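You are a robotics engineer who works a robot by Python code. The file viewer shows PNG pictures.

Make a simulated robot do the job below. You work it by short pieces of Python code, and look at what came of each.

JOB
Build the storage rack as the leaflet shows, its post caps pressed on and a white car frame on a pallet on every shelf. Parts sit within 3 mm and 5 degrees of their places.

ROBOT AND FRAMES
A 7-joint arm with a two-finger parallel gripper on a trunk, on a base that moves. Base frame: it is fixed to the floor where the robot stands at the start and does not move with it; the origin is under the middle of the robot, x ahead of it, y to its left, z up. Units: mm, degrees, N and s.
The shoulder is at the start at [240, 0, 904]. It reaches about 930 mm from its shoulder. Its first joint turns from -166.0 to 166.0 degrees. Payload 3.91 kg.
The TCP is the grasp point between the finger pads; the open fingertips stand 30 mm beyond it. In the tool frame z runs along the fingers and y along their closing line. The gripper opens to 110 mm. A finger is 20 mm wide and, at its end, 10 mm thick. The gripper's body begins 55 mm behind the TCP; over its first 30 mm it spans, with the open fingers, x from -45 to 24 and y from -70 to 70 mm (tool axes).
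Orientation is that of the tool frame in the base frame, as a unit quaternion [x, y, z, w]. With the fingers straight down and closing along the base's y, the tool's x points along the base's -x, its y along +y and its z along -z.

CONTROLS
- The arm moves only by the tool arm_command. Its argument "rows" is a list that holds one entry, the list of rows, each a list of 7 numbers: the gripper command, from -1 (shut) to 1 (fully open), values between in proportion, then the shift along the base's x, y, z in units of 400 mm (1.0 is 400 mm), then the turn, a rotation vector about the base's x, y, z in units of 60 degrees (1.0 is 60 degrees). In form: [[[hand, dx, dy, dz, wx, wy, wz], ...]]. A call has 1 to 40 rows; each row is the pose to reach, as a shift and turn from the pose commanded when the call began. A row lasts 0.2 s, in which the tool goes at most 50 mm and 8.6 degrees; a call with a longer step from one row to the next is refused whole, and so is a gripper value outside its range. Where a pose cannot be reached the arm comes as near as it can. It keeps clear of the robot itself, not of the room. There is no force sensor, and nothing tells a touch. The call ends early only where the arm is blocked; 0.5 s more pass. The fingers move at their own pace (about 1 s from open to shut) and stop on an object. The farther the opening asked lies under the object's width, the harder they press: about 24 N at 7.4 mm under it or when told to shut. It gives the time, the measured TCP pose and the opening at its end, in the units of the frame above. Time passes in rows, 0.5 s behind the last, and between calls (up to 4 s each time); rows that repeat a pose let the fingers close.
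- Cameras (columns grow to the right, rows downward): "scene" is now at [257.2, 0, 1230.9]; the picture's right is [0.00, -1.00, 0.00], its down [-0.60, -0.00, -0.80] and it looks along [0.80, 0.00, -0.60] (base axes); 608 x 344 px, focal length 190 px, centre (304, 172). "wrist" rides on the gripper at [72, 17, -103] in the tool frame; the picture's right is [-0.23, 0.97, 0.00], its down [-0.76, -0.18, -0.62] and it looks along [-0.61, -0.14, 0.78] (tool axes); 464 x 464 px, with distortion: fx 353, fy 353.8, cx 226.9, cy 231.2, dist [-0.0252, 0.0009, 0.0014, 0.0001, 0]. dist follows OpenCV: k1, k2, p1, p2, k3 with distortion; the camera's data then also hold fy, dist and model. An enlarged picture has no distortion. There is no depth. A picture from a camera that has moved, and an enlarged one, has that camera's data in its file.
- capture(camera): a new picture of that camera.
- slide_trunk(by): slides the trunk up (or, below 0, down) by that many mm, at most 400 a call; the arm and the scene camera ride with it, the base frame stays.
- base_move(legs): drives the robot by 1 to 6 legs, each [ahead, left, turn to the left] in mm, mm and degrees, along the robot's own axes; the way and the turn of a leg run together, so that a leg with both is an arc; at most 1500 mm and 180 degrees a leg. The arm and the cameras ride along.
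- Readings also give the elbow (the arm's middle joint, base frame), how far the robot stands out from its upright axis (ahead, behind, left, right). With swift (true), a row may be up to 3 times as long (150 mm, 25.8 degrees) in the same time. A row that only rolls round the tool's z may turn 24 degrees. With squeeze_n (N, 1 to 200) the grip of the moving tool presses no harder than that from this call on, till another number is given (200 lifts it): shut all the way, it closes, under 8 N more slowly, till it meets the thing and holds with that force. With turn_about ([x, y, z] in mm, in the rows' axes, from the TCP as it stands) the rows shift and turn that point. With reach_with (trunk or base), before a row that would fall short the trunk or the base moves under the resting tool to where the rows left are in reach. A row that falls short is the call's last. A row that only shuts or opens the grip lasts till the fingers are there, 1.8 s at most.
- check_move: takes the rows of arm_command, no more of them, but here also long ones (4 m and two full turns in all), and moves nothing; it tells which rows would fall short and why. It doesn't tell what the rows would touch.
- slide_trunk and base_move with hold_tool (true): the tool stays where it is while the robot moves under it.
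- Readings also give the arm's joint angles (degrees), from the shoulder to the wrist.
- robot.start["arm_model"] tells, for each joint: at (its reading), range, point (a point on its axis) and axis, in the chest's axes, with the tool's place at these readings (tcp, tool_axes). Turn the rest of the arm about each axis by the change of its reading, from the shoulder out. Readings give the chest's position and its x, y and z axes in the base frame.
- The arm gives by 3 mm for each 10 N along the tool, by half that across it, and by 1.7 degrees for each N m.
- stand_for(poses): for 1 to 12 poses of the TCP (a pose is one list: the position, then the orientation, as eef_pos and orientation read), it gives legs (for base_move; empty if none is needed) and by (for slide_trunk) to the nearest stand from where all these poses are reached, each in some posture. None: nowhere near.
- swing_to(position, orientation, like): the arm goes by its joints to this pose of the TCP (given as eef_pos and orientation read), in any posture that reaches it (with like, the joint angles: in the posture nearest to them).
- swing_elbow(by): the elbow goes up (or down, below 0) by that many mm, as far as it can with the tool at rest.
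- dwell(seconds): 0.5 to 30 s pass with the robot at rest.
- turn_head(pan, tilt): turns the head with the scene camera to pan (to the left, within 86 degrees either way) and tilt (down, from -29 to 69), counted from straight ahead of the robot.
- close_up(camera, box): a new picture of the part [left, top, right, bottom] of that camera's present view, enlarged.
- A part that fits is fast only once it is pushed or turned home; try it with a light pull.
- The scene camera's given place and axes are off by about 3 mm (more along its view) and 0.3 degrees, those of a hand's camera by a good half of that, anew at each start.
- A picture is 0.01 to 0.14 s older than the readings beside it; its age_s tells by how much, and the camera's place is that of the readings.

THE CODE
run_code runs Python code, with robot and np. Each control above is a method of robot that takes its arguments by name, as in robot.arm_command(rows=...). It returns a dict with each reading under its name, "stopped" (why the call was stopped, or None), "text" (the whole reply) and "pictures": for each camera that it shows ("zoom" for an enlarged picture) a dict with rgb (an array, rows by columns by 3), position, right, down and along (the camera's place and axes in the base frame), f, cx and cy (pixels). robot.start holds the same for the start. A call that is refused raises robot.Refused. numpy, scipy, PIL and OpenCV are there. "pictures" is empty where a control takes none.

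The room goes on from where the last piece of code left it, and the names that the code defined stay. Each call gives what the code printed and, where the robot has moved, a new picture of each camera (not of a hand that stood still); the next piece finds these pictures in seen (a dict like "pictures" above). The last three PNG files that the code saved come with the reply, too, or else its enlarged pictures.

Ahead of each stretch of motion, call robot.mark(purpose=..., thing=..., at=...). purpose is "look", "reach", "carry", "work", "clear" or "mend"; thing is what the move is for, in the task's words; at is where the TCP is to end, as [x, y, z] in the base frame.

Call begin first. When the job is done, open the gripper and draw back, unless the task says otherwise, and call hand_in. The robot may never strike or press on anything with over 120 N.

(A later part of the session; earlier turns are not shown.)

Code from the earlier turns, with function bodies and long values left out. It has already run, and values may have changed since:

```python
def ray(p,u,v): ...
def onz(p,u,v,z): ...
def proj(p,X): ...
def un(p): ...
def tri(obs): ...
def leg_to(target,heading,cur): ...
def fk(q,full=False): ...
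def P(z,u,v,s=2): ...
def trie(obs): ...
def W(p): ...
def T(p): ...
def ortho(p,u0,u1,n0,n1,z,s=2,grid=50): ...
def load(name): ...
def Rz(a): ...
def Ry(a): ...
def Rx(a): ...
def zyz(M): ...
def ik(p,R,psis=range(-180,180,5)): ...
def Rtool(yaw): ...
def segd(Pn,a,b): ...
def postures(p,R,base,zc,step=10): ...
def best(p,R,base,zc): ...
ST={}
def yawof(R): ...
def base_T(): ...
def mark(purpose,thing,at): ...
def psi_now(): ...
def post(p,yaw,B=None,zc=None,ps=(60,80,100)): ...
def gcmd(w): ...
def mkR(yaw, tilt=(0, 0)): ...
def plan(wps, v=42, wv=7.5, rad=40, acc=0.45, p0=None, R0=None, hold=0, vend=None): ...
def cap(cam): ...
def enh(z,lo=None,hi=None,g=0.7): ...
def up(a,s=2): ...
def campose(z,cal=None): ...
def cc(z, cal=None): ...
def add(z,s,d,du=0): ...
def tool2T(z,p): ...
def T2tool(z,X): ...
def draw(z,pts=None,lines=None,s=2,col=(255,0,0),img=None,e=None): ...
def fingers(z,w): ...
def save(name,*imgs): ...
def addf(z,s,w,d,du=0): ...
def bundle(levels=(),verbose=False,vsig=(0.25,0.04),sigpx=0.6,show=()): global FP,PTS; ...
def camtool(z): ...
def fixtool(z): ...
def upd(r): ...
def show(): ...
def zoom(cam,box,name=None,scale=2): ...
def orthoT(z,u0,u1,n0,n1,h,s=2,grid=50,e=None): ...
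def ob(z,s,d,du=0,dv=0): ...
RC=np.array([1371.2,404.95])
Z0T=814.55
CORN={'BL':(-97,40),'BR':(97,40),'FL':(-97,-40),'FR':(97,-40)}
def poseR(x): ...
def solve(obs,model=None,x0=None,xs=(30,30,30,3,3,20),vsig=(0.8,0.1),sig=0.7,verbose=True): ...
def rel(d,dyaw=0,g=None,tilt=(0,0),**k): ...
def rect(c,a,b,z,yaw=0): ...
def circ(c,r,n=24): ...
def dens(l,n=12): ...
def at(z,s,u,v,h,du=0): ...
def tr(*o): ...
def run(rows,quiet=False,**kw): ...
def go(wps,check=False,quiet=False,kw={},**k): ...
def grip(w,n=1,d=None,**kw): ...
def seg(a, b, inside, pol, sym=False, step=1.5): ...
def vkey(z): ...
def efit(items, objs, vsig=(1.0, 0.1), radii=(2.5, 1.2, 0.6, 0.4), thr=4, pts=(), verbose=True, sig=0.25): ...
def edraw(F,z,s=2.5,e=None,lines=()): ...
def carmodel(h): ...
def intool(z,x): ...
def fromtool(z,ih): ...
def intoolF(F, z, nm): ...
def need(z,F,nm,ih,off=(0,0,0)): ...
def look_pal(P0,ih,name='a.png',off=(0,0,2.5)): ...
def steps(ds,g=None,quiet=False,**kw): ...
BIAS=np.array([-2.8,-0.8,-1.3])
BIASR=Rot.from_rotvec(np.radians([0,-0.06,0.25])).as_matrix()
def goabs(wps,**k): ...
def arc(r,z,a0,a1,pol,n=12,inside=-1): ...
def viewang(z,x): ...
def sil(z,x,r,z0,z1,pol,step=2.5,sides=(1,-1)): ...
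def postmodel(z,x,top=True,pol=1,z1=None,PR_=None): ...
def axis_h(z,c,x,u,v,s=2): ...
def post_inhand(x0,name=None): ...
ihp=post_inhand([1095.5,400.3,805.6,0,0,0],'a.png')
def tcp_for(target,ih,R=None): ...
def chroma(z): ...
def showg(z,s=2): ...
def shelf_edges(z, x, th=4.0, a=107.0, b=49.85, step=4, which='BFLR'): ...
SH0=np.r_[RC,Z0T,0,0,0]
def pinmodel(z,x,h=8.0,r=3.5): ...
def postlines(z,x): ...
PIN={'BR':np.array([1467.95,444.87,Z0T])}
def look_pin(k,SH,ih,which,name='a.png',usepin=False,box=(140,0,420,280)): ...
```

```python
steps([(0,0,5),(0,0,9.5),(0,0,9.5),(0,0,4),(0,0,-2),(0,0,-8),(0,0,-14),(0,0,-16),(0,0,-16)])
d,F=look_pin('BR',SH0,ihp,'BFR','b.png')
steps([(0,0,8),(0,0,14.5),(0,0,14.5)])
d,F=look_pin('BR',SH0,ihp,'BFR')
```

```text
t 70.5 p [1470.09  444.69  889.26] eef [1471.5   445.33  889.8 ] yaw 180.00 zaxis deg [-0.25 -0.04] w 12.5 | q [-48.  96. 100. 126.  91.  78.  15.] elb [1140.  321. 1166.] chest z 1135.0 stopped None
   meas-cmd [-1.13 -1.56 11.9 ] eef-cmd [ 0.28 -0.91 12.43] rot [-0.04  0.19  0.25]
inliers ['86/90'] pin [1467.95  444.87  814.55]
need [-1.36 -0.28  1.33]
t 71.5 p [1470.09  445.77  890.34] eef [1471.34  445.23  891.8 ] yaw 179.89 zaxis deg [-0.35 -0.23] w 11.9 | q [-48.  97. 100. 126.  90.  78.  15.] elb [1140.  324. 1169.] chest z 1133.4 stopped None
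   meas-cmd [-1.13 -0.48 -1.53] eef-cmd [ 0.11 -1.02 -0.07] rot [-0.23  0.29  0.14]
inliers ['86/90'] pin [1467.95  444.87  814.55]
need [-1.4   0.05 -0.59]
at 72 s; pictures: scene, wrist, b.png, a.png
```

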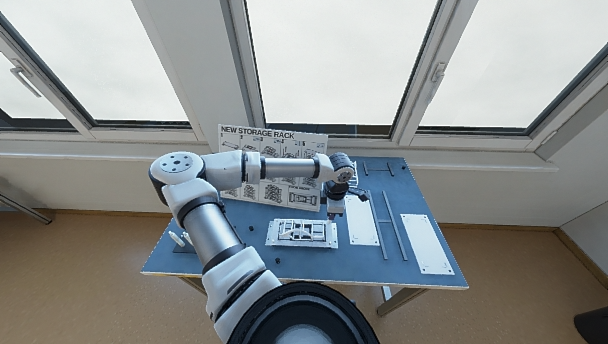

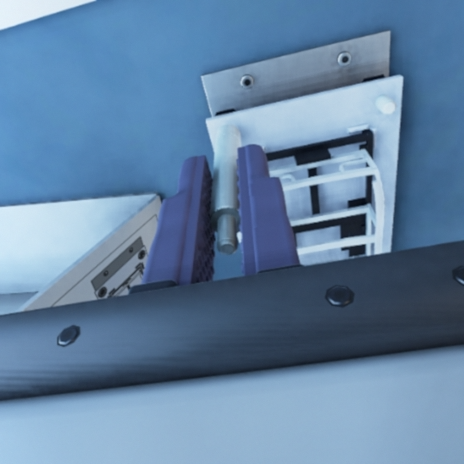

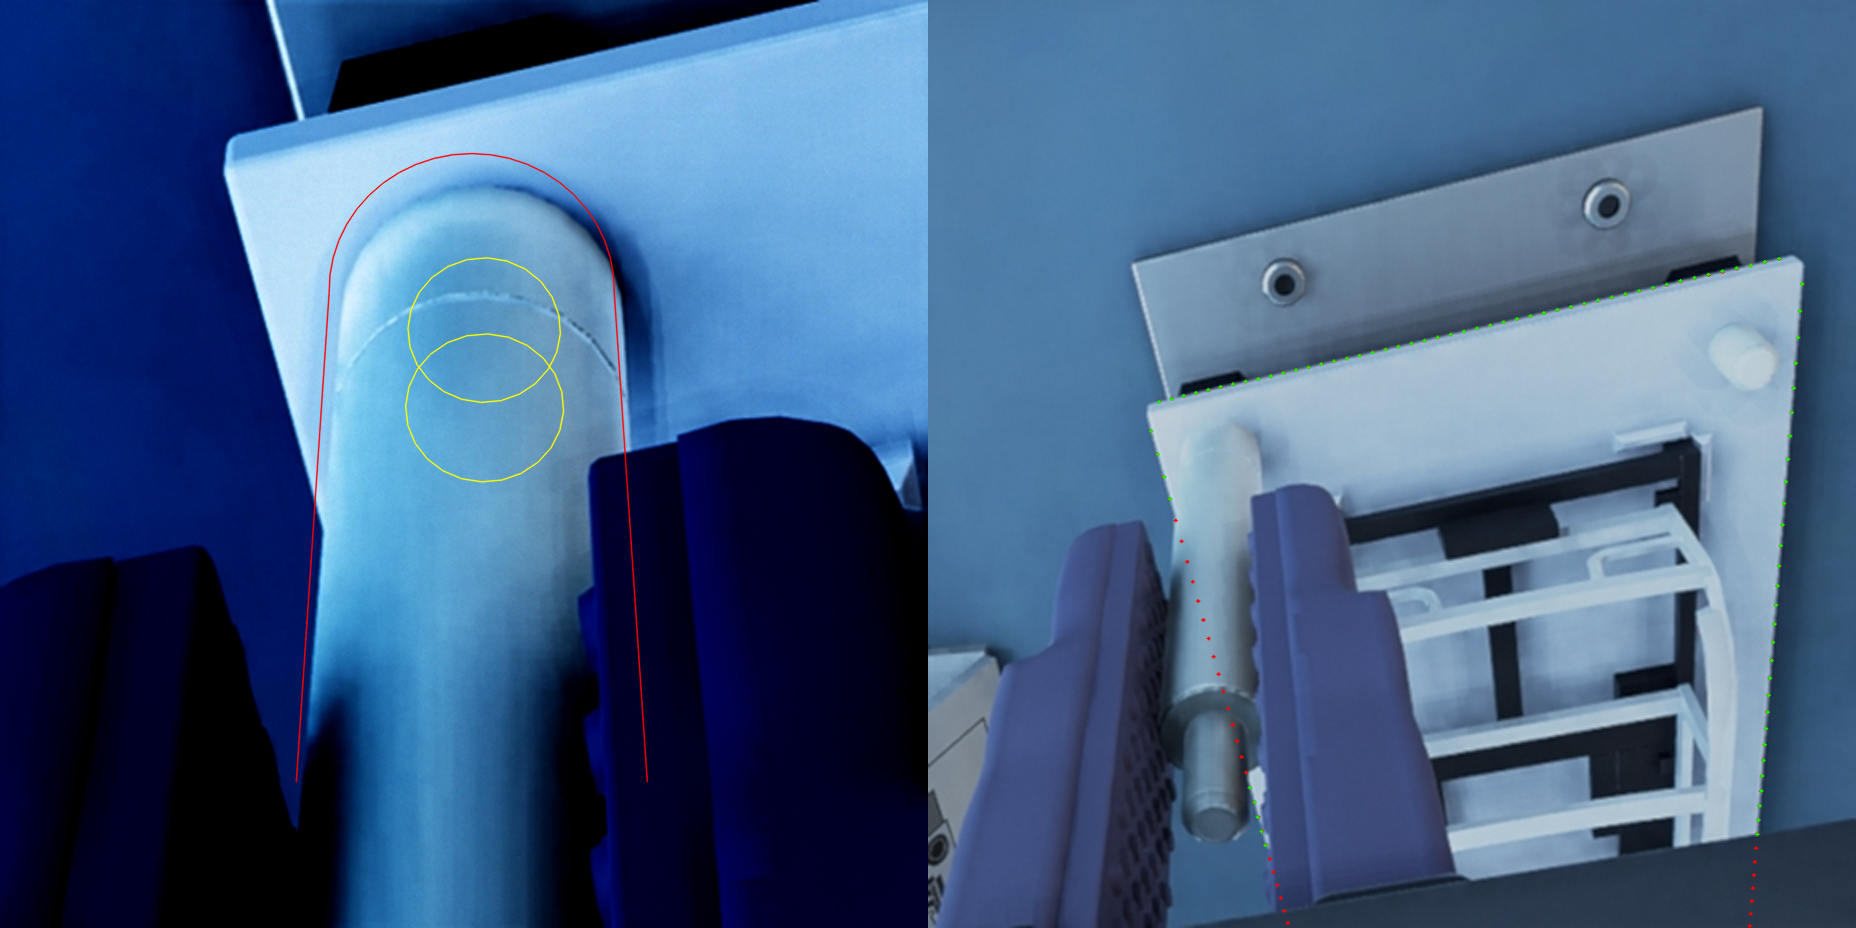

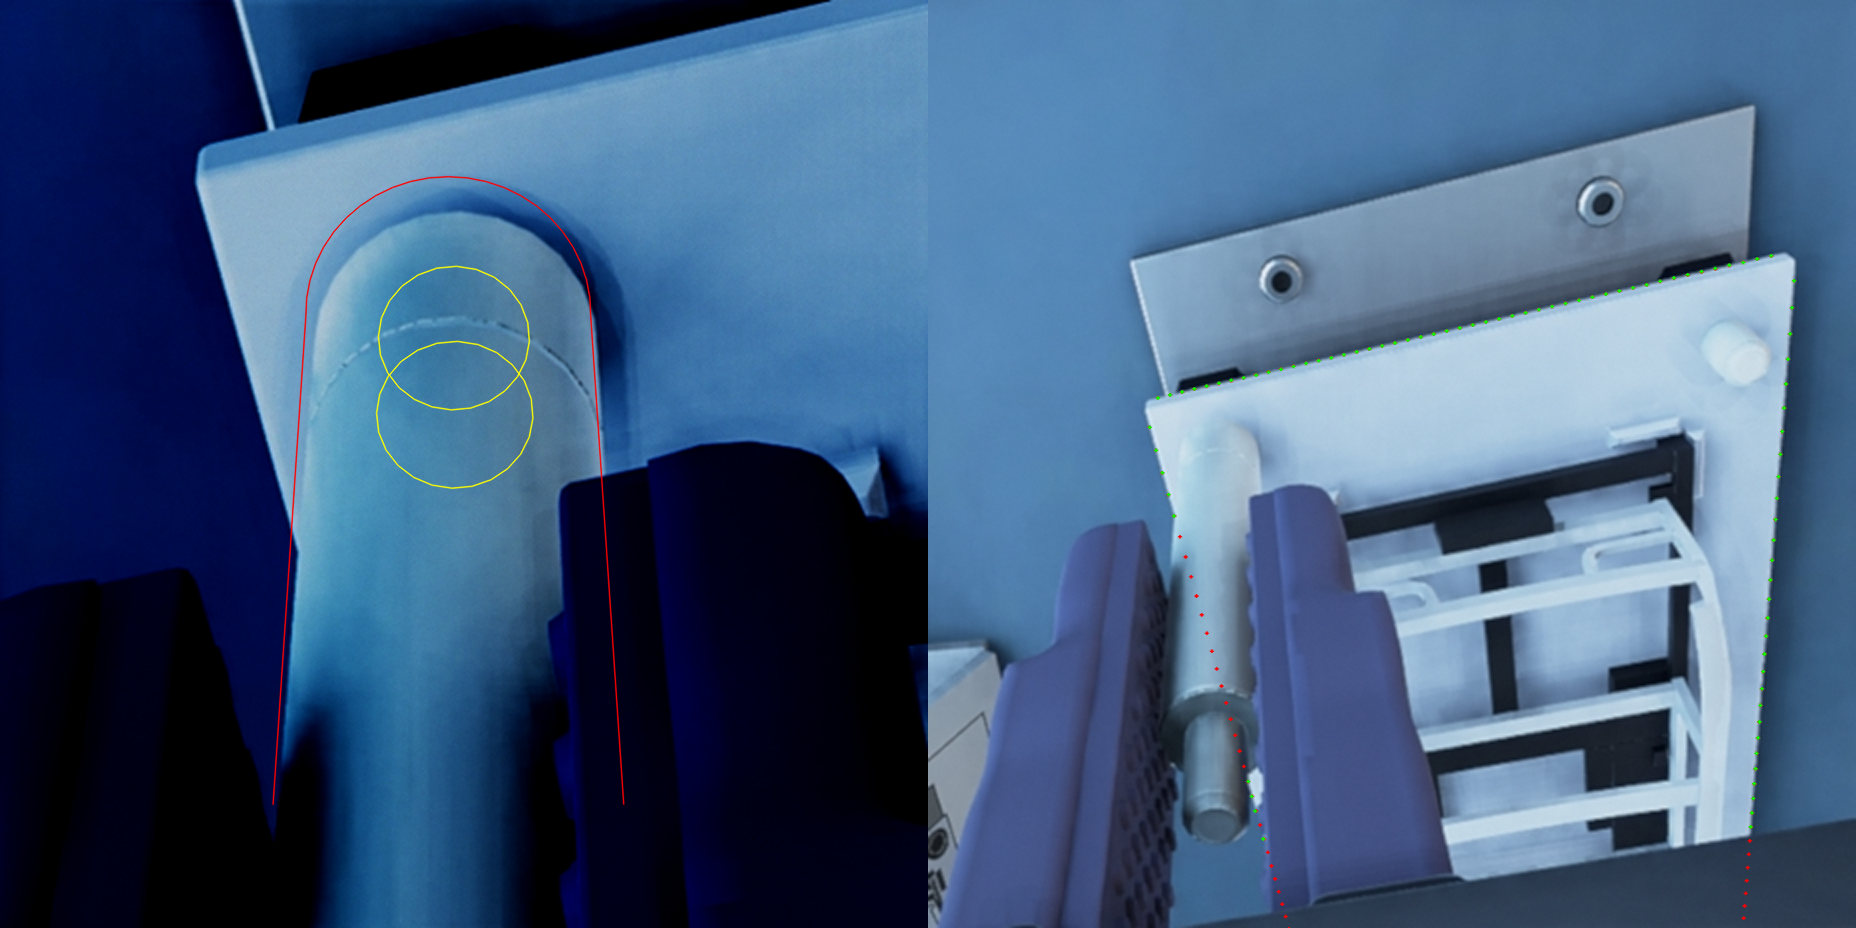

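```python
steps([(0,0,-2),(0,0,-3.2)])
mark('clear','first post',ST['p']+[0,0,50])
grip(30)
chk=zoom('wrist',[150,70,310,230],'b.png')
HP={'B4':(1095.7,400.2),'F4':(1095.8,345.2),'B3':(1050.7,400.2),'F3':(1050.8,345.2),'B2':(1005.7,400.2),'F2':(1005.8,345.2),'B1':(960.7,400.2),'F1':(960.8,345.2)}
def fetch_post(h,thing,zsafe):
    u_,n_=HP[h]; mark('reach',thing,[u_,n_,880]); p=ST['cp']+BIAS
    goabs([((p[0],p[1],zsafe),180,34),((u_,n_,max(950,zsafe-40)),180,34),((u_,n_,880),180,28)],rad=[30,22],check=True,vend=8)
    return post_inhand([u_,n_,805.6,0,0,0],'a.png')
ih0=fetch_post('F4','second post',955)
```

```text
t 72.2 p [1469.75  445.04  889.25] eef [1471.13  444.62  890.3 ] yaw 179.91 zaxis deg [-0.11 -0.15] w 11.9 | q [-48.  97. 100. 126.  90.  78.  15.] elb [1141.  321. 1169.] chest z 1133.7 stopped None
   meas-cmd [-1.47 -1.2   0.58] eef-cmd [-0.1  -1.62  1.63] rot [-0.15  0.05  0.16]
grip 30 -> 30.0 None [1470.99  445.45  886.96]
t 76.7 p [1098.63  345.8   879.53] eef [1097.74  346.72  880.3 ] yaw 179.93 zaxis deg [-0.13  0.02] w 28.9 | q [-104.   93.  100.  122.   92.   80.   75.] elb [1039.   -8. 1149.] chest z 1132.9 stopped None
   meas-cmd [ 0.03 -0.2  -1.77] eef-cmd [-0.86  0.72 -1.  ] rot [0.02 0.07 0.18]
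post [1096.98  344.71  805.29    0.16   -0.02   -0.  ] inliers 52 52 bottom in tool [-1.47  1.11 74.25]
at 77 s; pictures: scene, wrist, b.png, a.png
```

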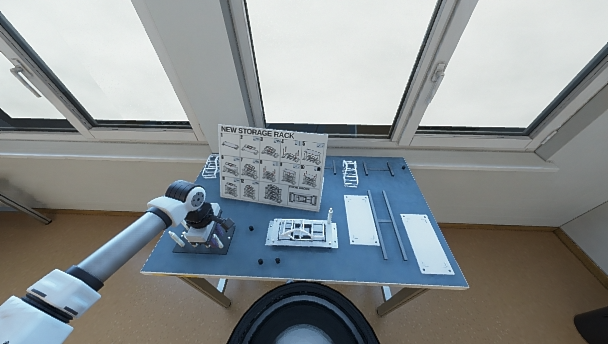

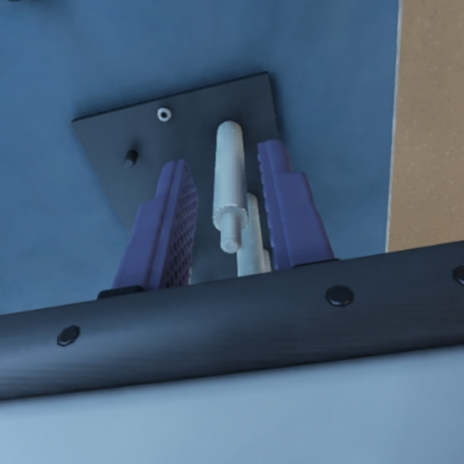

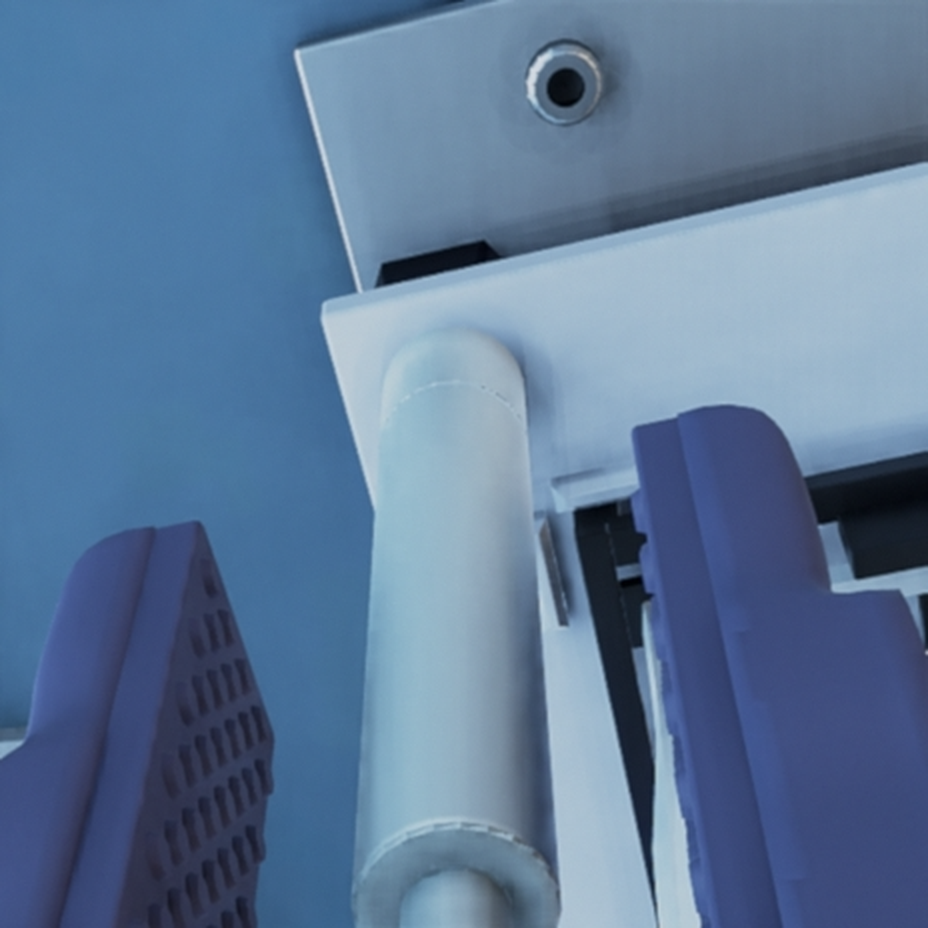

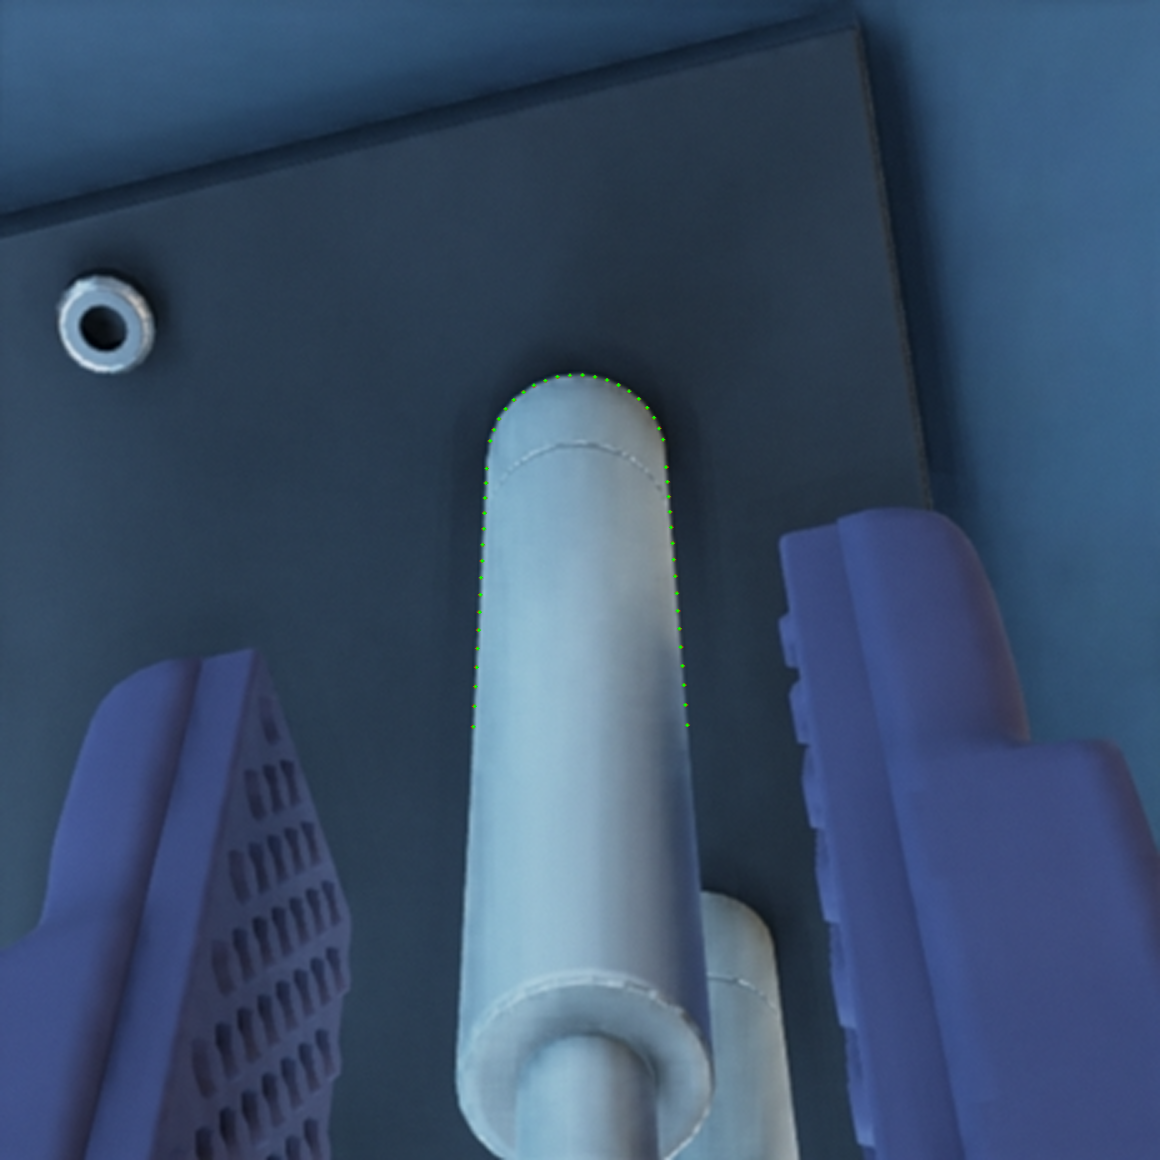

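```python
for k,v in CORN.items(): PIN[k]=np.r_[RC+np.array(v)*[96.8/97,39.95/40],Z0T]
def carry_post(k,thing,zclear,gap=11):
    grip(0); p=ST['p']
    ih=post_inhand([*(p+ST['R']@ih0[0]*[1,0,1])[:2],805.6,0,0,0],None)
    assert 10.5<ST['w']<13.5
    tg=tcp_for(PIN[k]+[0,0,10.3+gap],ih); mark('carry',thing,tg-[0,0,10.3+gap]); p=ST['cp']+BIAS
    goabs([((p[0],p[1],max(zclear-25,935)),BIASR@ST['cR'],0),((tg[0],tg[1],zclear),180,0),(tg,180,0)],rad=[35,25],check=True,vend=6)
    return ih
def align(k,SH,ih,which,tol=0.6,n=3,**kw):
    for i in range(n+1):
        d,F=look_pin(k,SH,ih,which,**kw); gap=-d[2]-10.3
        if (np.hypot(*d[:2])<tol and gap<6) or i==n: return d
        dz=max(gap-3.2,0.6); m=max(2,int(np.ceil(dz/4.5)))
        steps([(d[0],d[1],-dz*(j+1)/m) for j in range(m)],quiet=True)
ihp=carry_post('FR','second post',968)
d=align('FR',SH0,ihp,'BFR',box=(60,0,340,280))
```

```text
grip 0 -> 11.9 None [1098.62  345.46  879.39]
post [1096.81  345.34  805.5     0.04   -0.     -0.  ] inliers 42 52 bottom in tool [-1.65  0.   73.89]
t 80.9 p [1471.88  365.37  910.61] eef [1471.83  365.28  911.6 ] yaw 179.82 zaxis deg [0.16 0.2 ] w 11.9 | q [-52. 100.  98. 141.  89.  77.   5.] elb [1124.  300. 1197.] chest z 1135.0 stopped None
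   meas-cmd [-0.57 -0.44 -0.43] eef-cmd [-0.63 -0.52  0.56] rot [ 0.2  -0.22  0.07]
inliers ['77/77'] pin [1468.    365.    814.55]
need [ -1.63  -0.23 -20.88]
inliers ['77/78'] pin [1468.    365.    814.55]
need [ -0.35   0.08 -13.62]
at 82 s; pictures: scene, wrist, a.png
```

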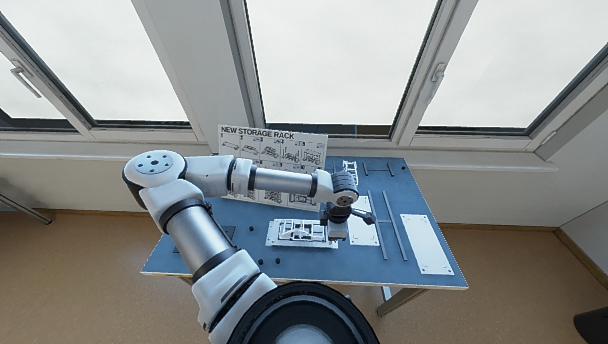

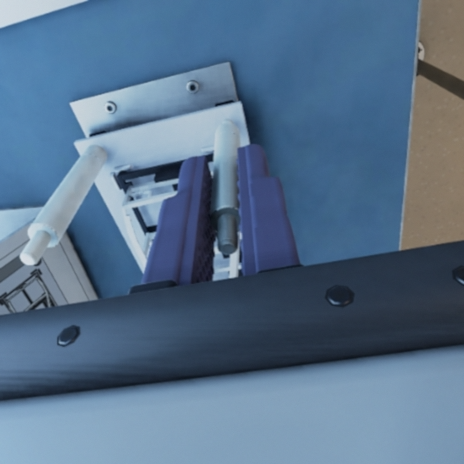

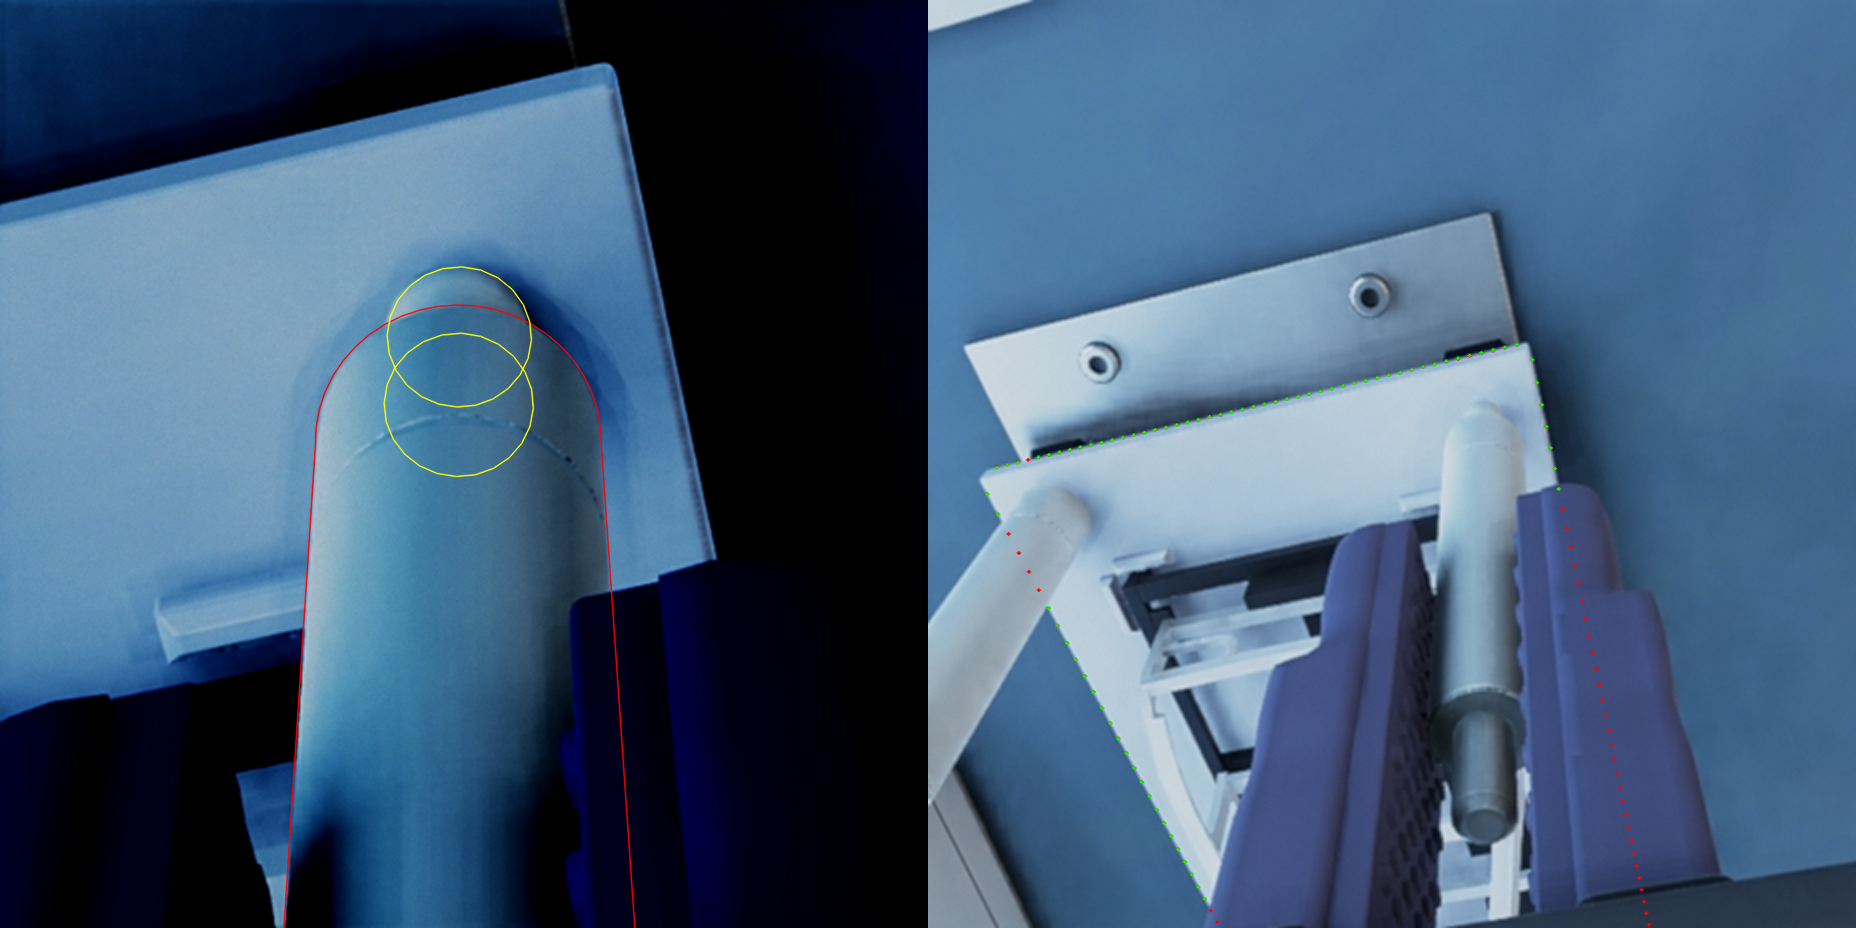

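```python
BIAS=np.array([-1.3,-0.6,-1.2])
def insert(k,SH,ih,d,which,thing,push=3.0,**kw):
    mark('work',thing,ST['p']+d); L=-d[2]+push
    steps([(d[0]*0.8,d[1]*0.8,-L*f) for f in (0.2,0.47,0.75,1.0)],quiet=True)
    d2,F=look_pin(k,SH,ih,which,**kw); return d2
d2=insert('FR',SH0,ihp,d,'BFR','second post',name='b.png',box=(60,0,340,280))
if d2[2]>-1.5 and np.hypot(*d2[:2])<1:
    mark('clear','second post',ST['p']+[0,0,60]); grip(30)
    ih0=fetch_post('B3','third post',955)
```

```text
inliers ['73/73'] pin [1468.    365.    814.55]
need [-0.07 -0.53  0.19]
grip 30 -> 29.8 None [1468.65  366.12  886.36]
t 87.2 p [1049.28  399.68  878.49] eef [1049.72  399.67  878.7 ] yaw 179.86 zaxis deg [0.3  0.05] w 28.9 | q [-96.  93. 100. 108.  90.  80.  82.] elb [1033.   45. 1149.] chest z 1136.7 stopped None
   meas-cmd [-2.72 -1.12 -2.71] eef-cmd [-2.28 -1.13 -2.5 ] rot [ 0.05 -0.36  0.11]
post [1050.45  399.04  805.29    0.2    -0.02   -0.  ] inliers 52 52 bottom in tool [ 0.78  0.71 73.2 ]
at 87 s; pictures: scene, wrist, b.png, a.png
```

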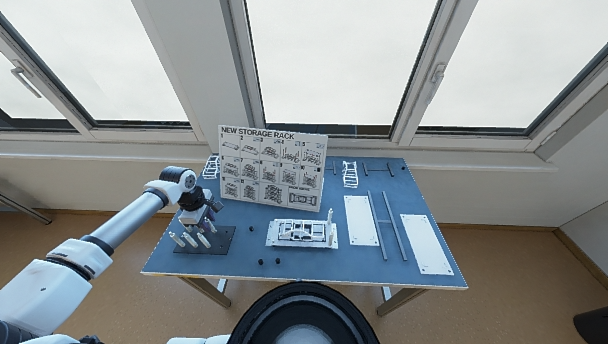

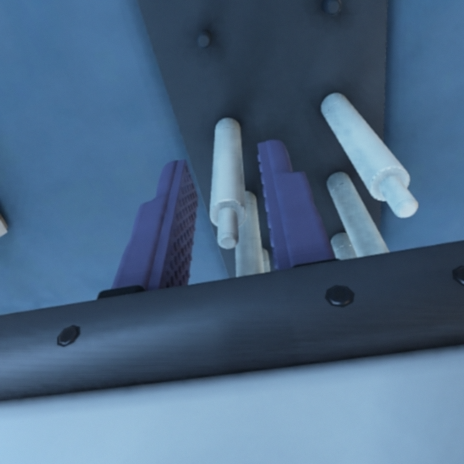

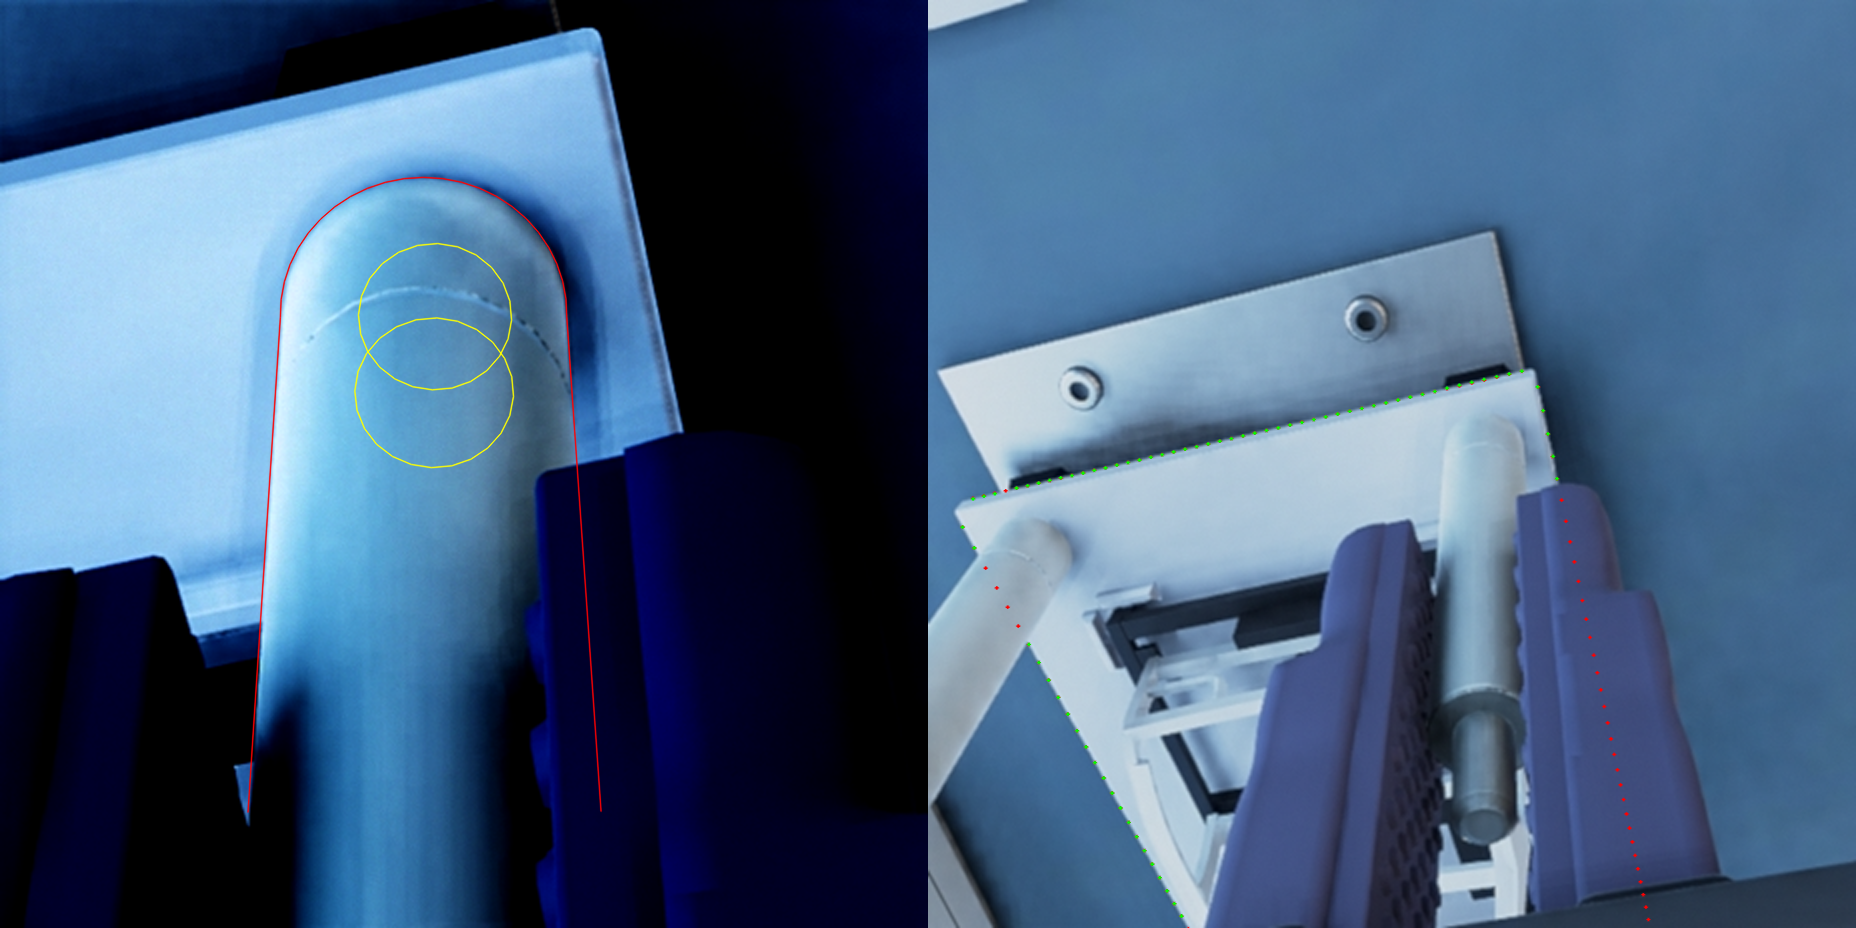

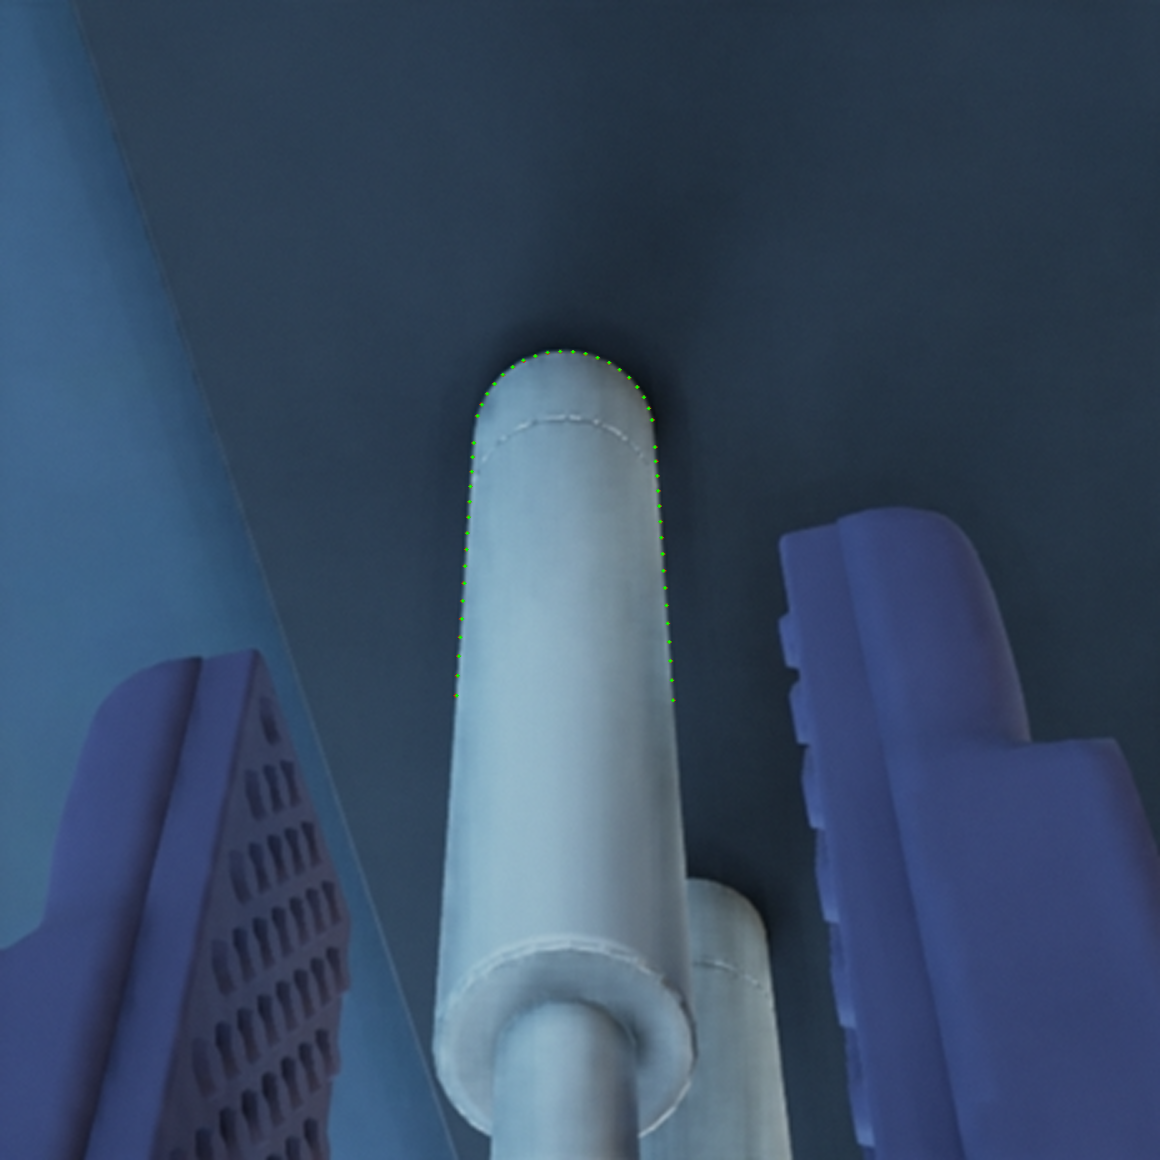

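```python
ihp=carry_post('BL','third post',940)
d,F=look_pin('BL',SH0,ihp,'BFL',usepin=True)
```

```text
grip 0 -> 12.0 None [1049.25  399.42  878.47]
post [1050.47  399.62  805.41    0.3    -0.01   -0.  ] inliers 43 52 bottom in tool [ 0.84 -0.21 73.07]
t 90.7 p [1272.04  445.12  908.94] eef [1271.83  446.35  909.8 ] yaw 179.84 zaxis deg [0.1  0.04] w 12.0 | q [-77.  96.  97. 125.  89.  81.  46.] elb [1047.  169. 1171.] chest z 1140.1 stopped None
   meas-cmd [-2.82 -0.17 -1.18] eef-cmd [-3.03  1.06 -0.32] rot [ 0.04 -0.16  0.09]
inliers ['69/70', '40/40'] pin [1273.65  444.75  814.55]
need [  0.32  -0.5  -20.97]
at 91 s; pictures: scene, wrist, a.png
```

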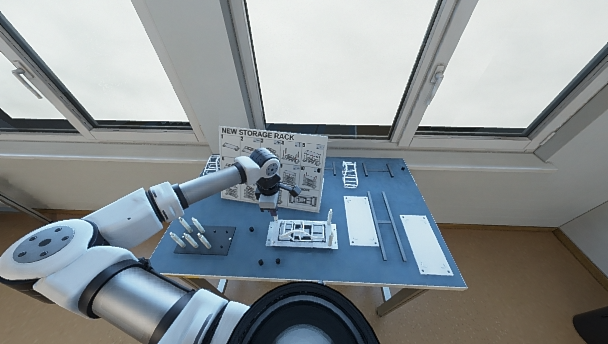

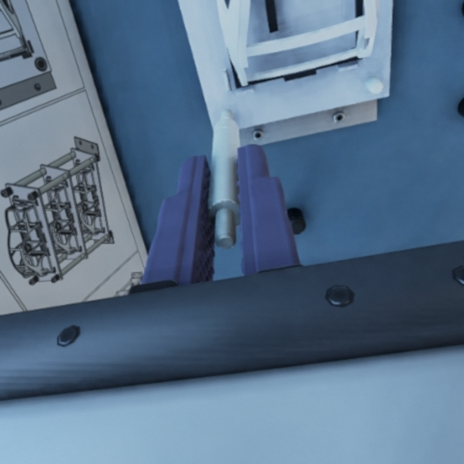

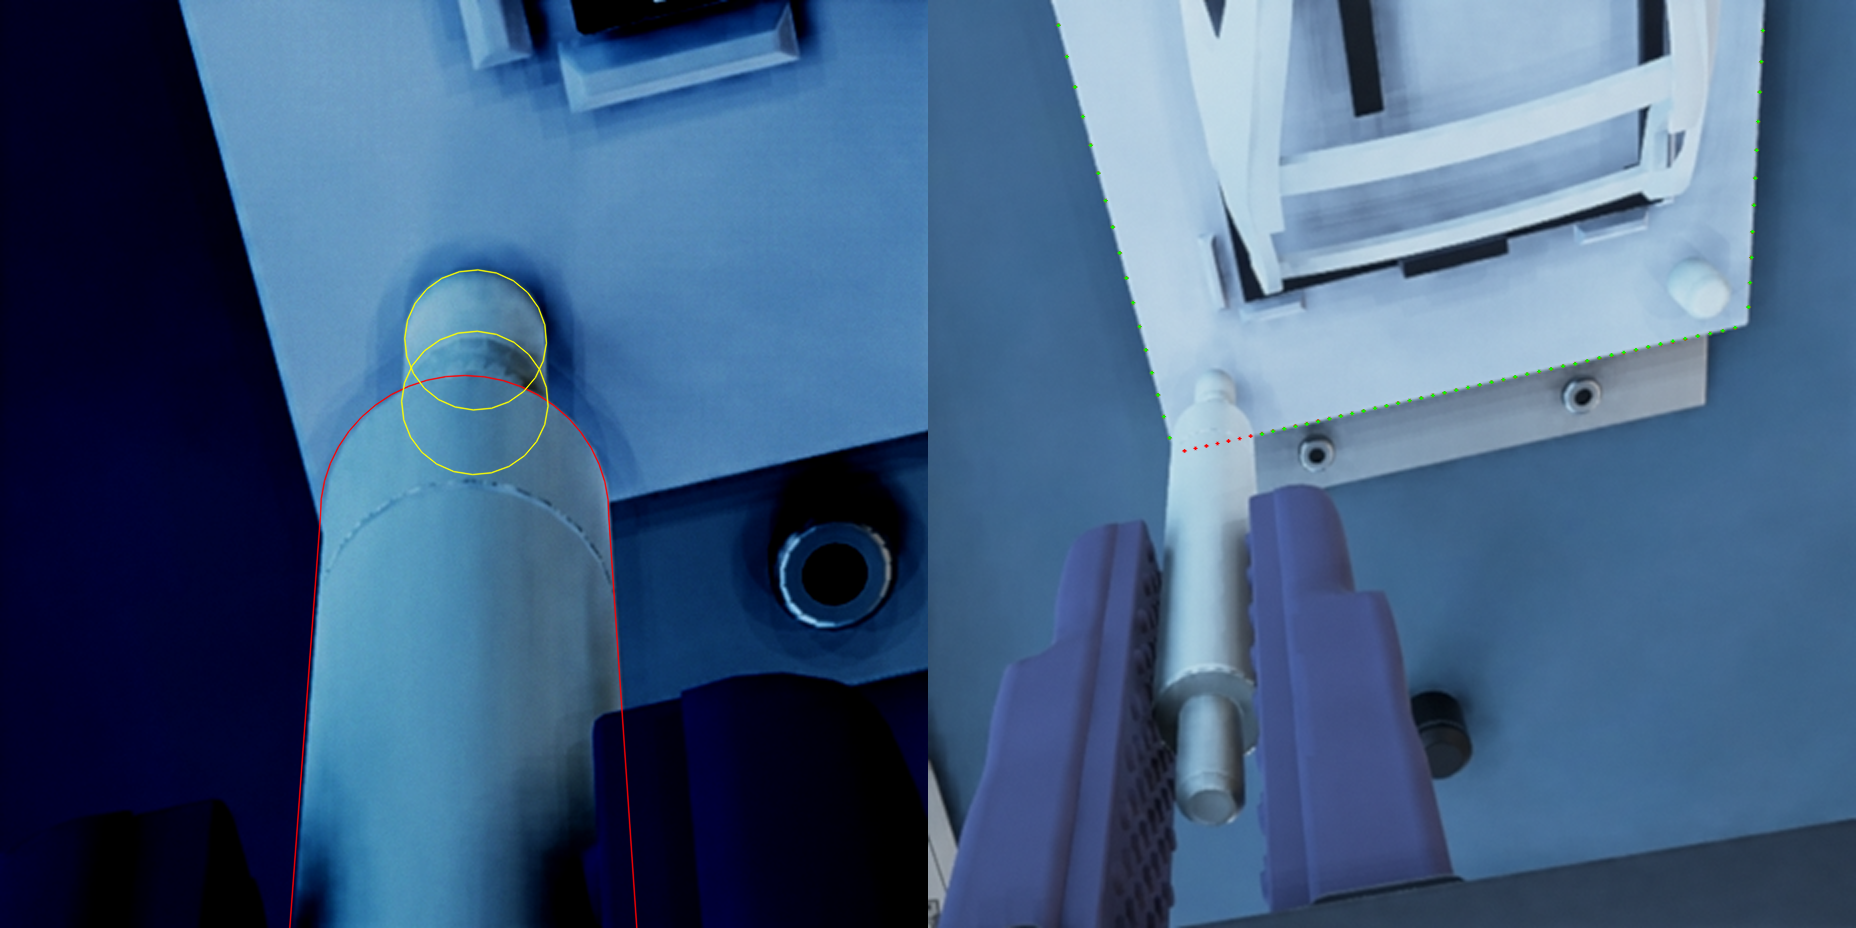

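```python
PIN['BL']=F['pin'][:3].copy(); PIN['FL'][0]=1273.65
def insert(k,SH,ih,d,which,thing,push=3.0,**kw):
    mark('work',thing,ST['p']+d); L=-d[2]+push; m=int(np.ceil(L/4.6))
    steps([(d[0]*0.9,d[1]*0.9,-L*(j+1)/m) for j in range(m)],quiet=True)
    d2,F=look_pin(k,SH,ih,which,**kw); return d2
d2=insert('BL',SH0,ihp,d,'BFL','third post',name='b.png')
if d2[2]>-1.5 and np.hypot(*d2[:2])<1:
    mark('clear','third post',ST['p']+[0,0,60]); grip(30)
    ih0=fetch_post('F3','fourth post',950)
```

```text
inliers ['72/72'] pin [1273.65  444.75  814.55]
need [-0.08 -0.37 -0.61]
grip 30 -> 30.0 None [1273.56  447.03  886.14]
t 95.8 p [1051.17  346.1   879.66] eef [1051.43  345.2   880.4 ] yaw 179.71 zaxis deg [0.21 0.2 ] w 29.1 | q [-105.   93.  100.  115.   91.   80.   83.] elb [1043.  -12. 1148.] chest z 1137.6 stopped None
   meas-cmd [-0.93  0.3  -1.54] eef-cmd [-0.67 -0.6  -0.8 ] rot [ 0.2  -0.27 -0.04]
post [1050.96  345.69  805.37    0.12   -0.01    0.  ] inliers 52 52 bottom in tool [-0.47  0.67 74.29]
at 96 s; pictures: scene, wrist, b.png, a.png
```

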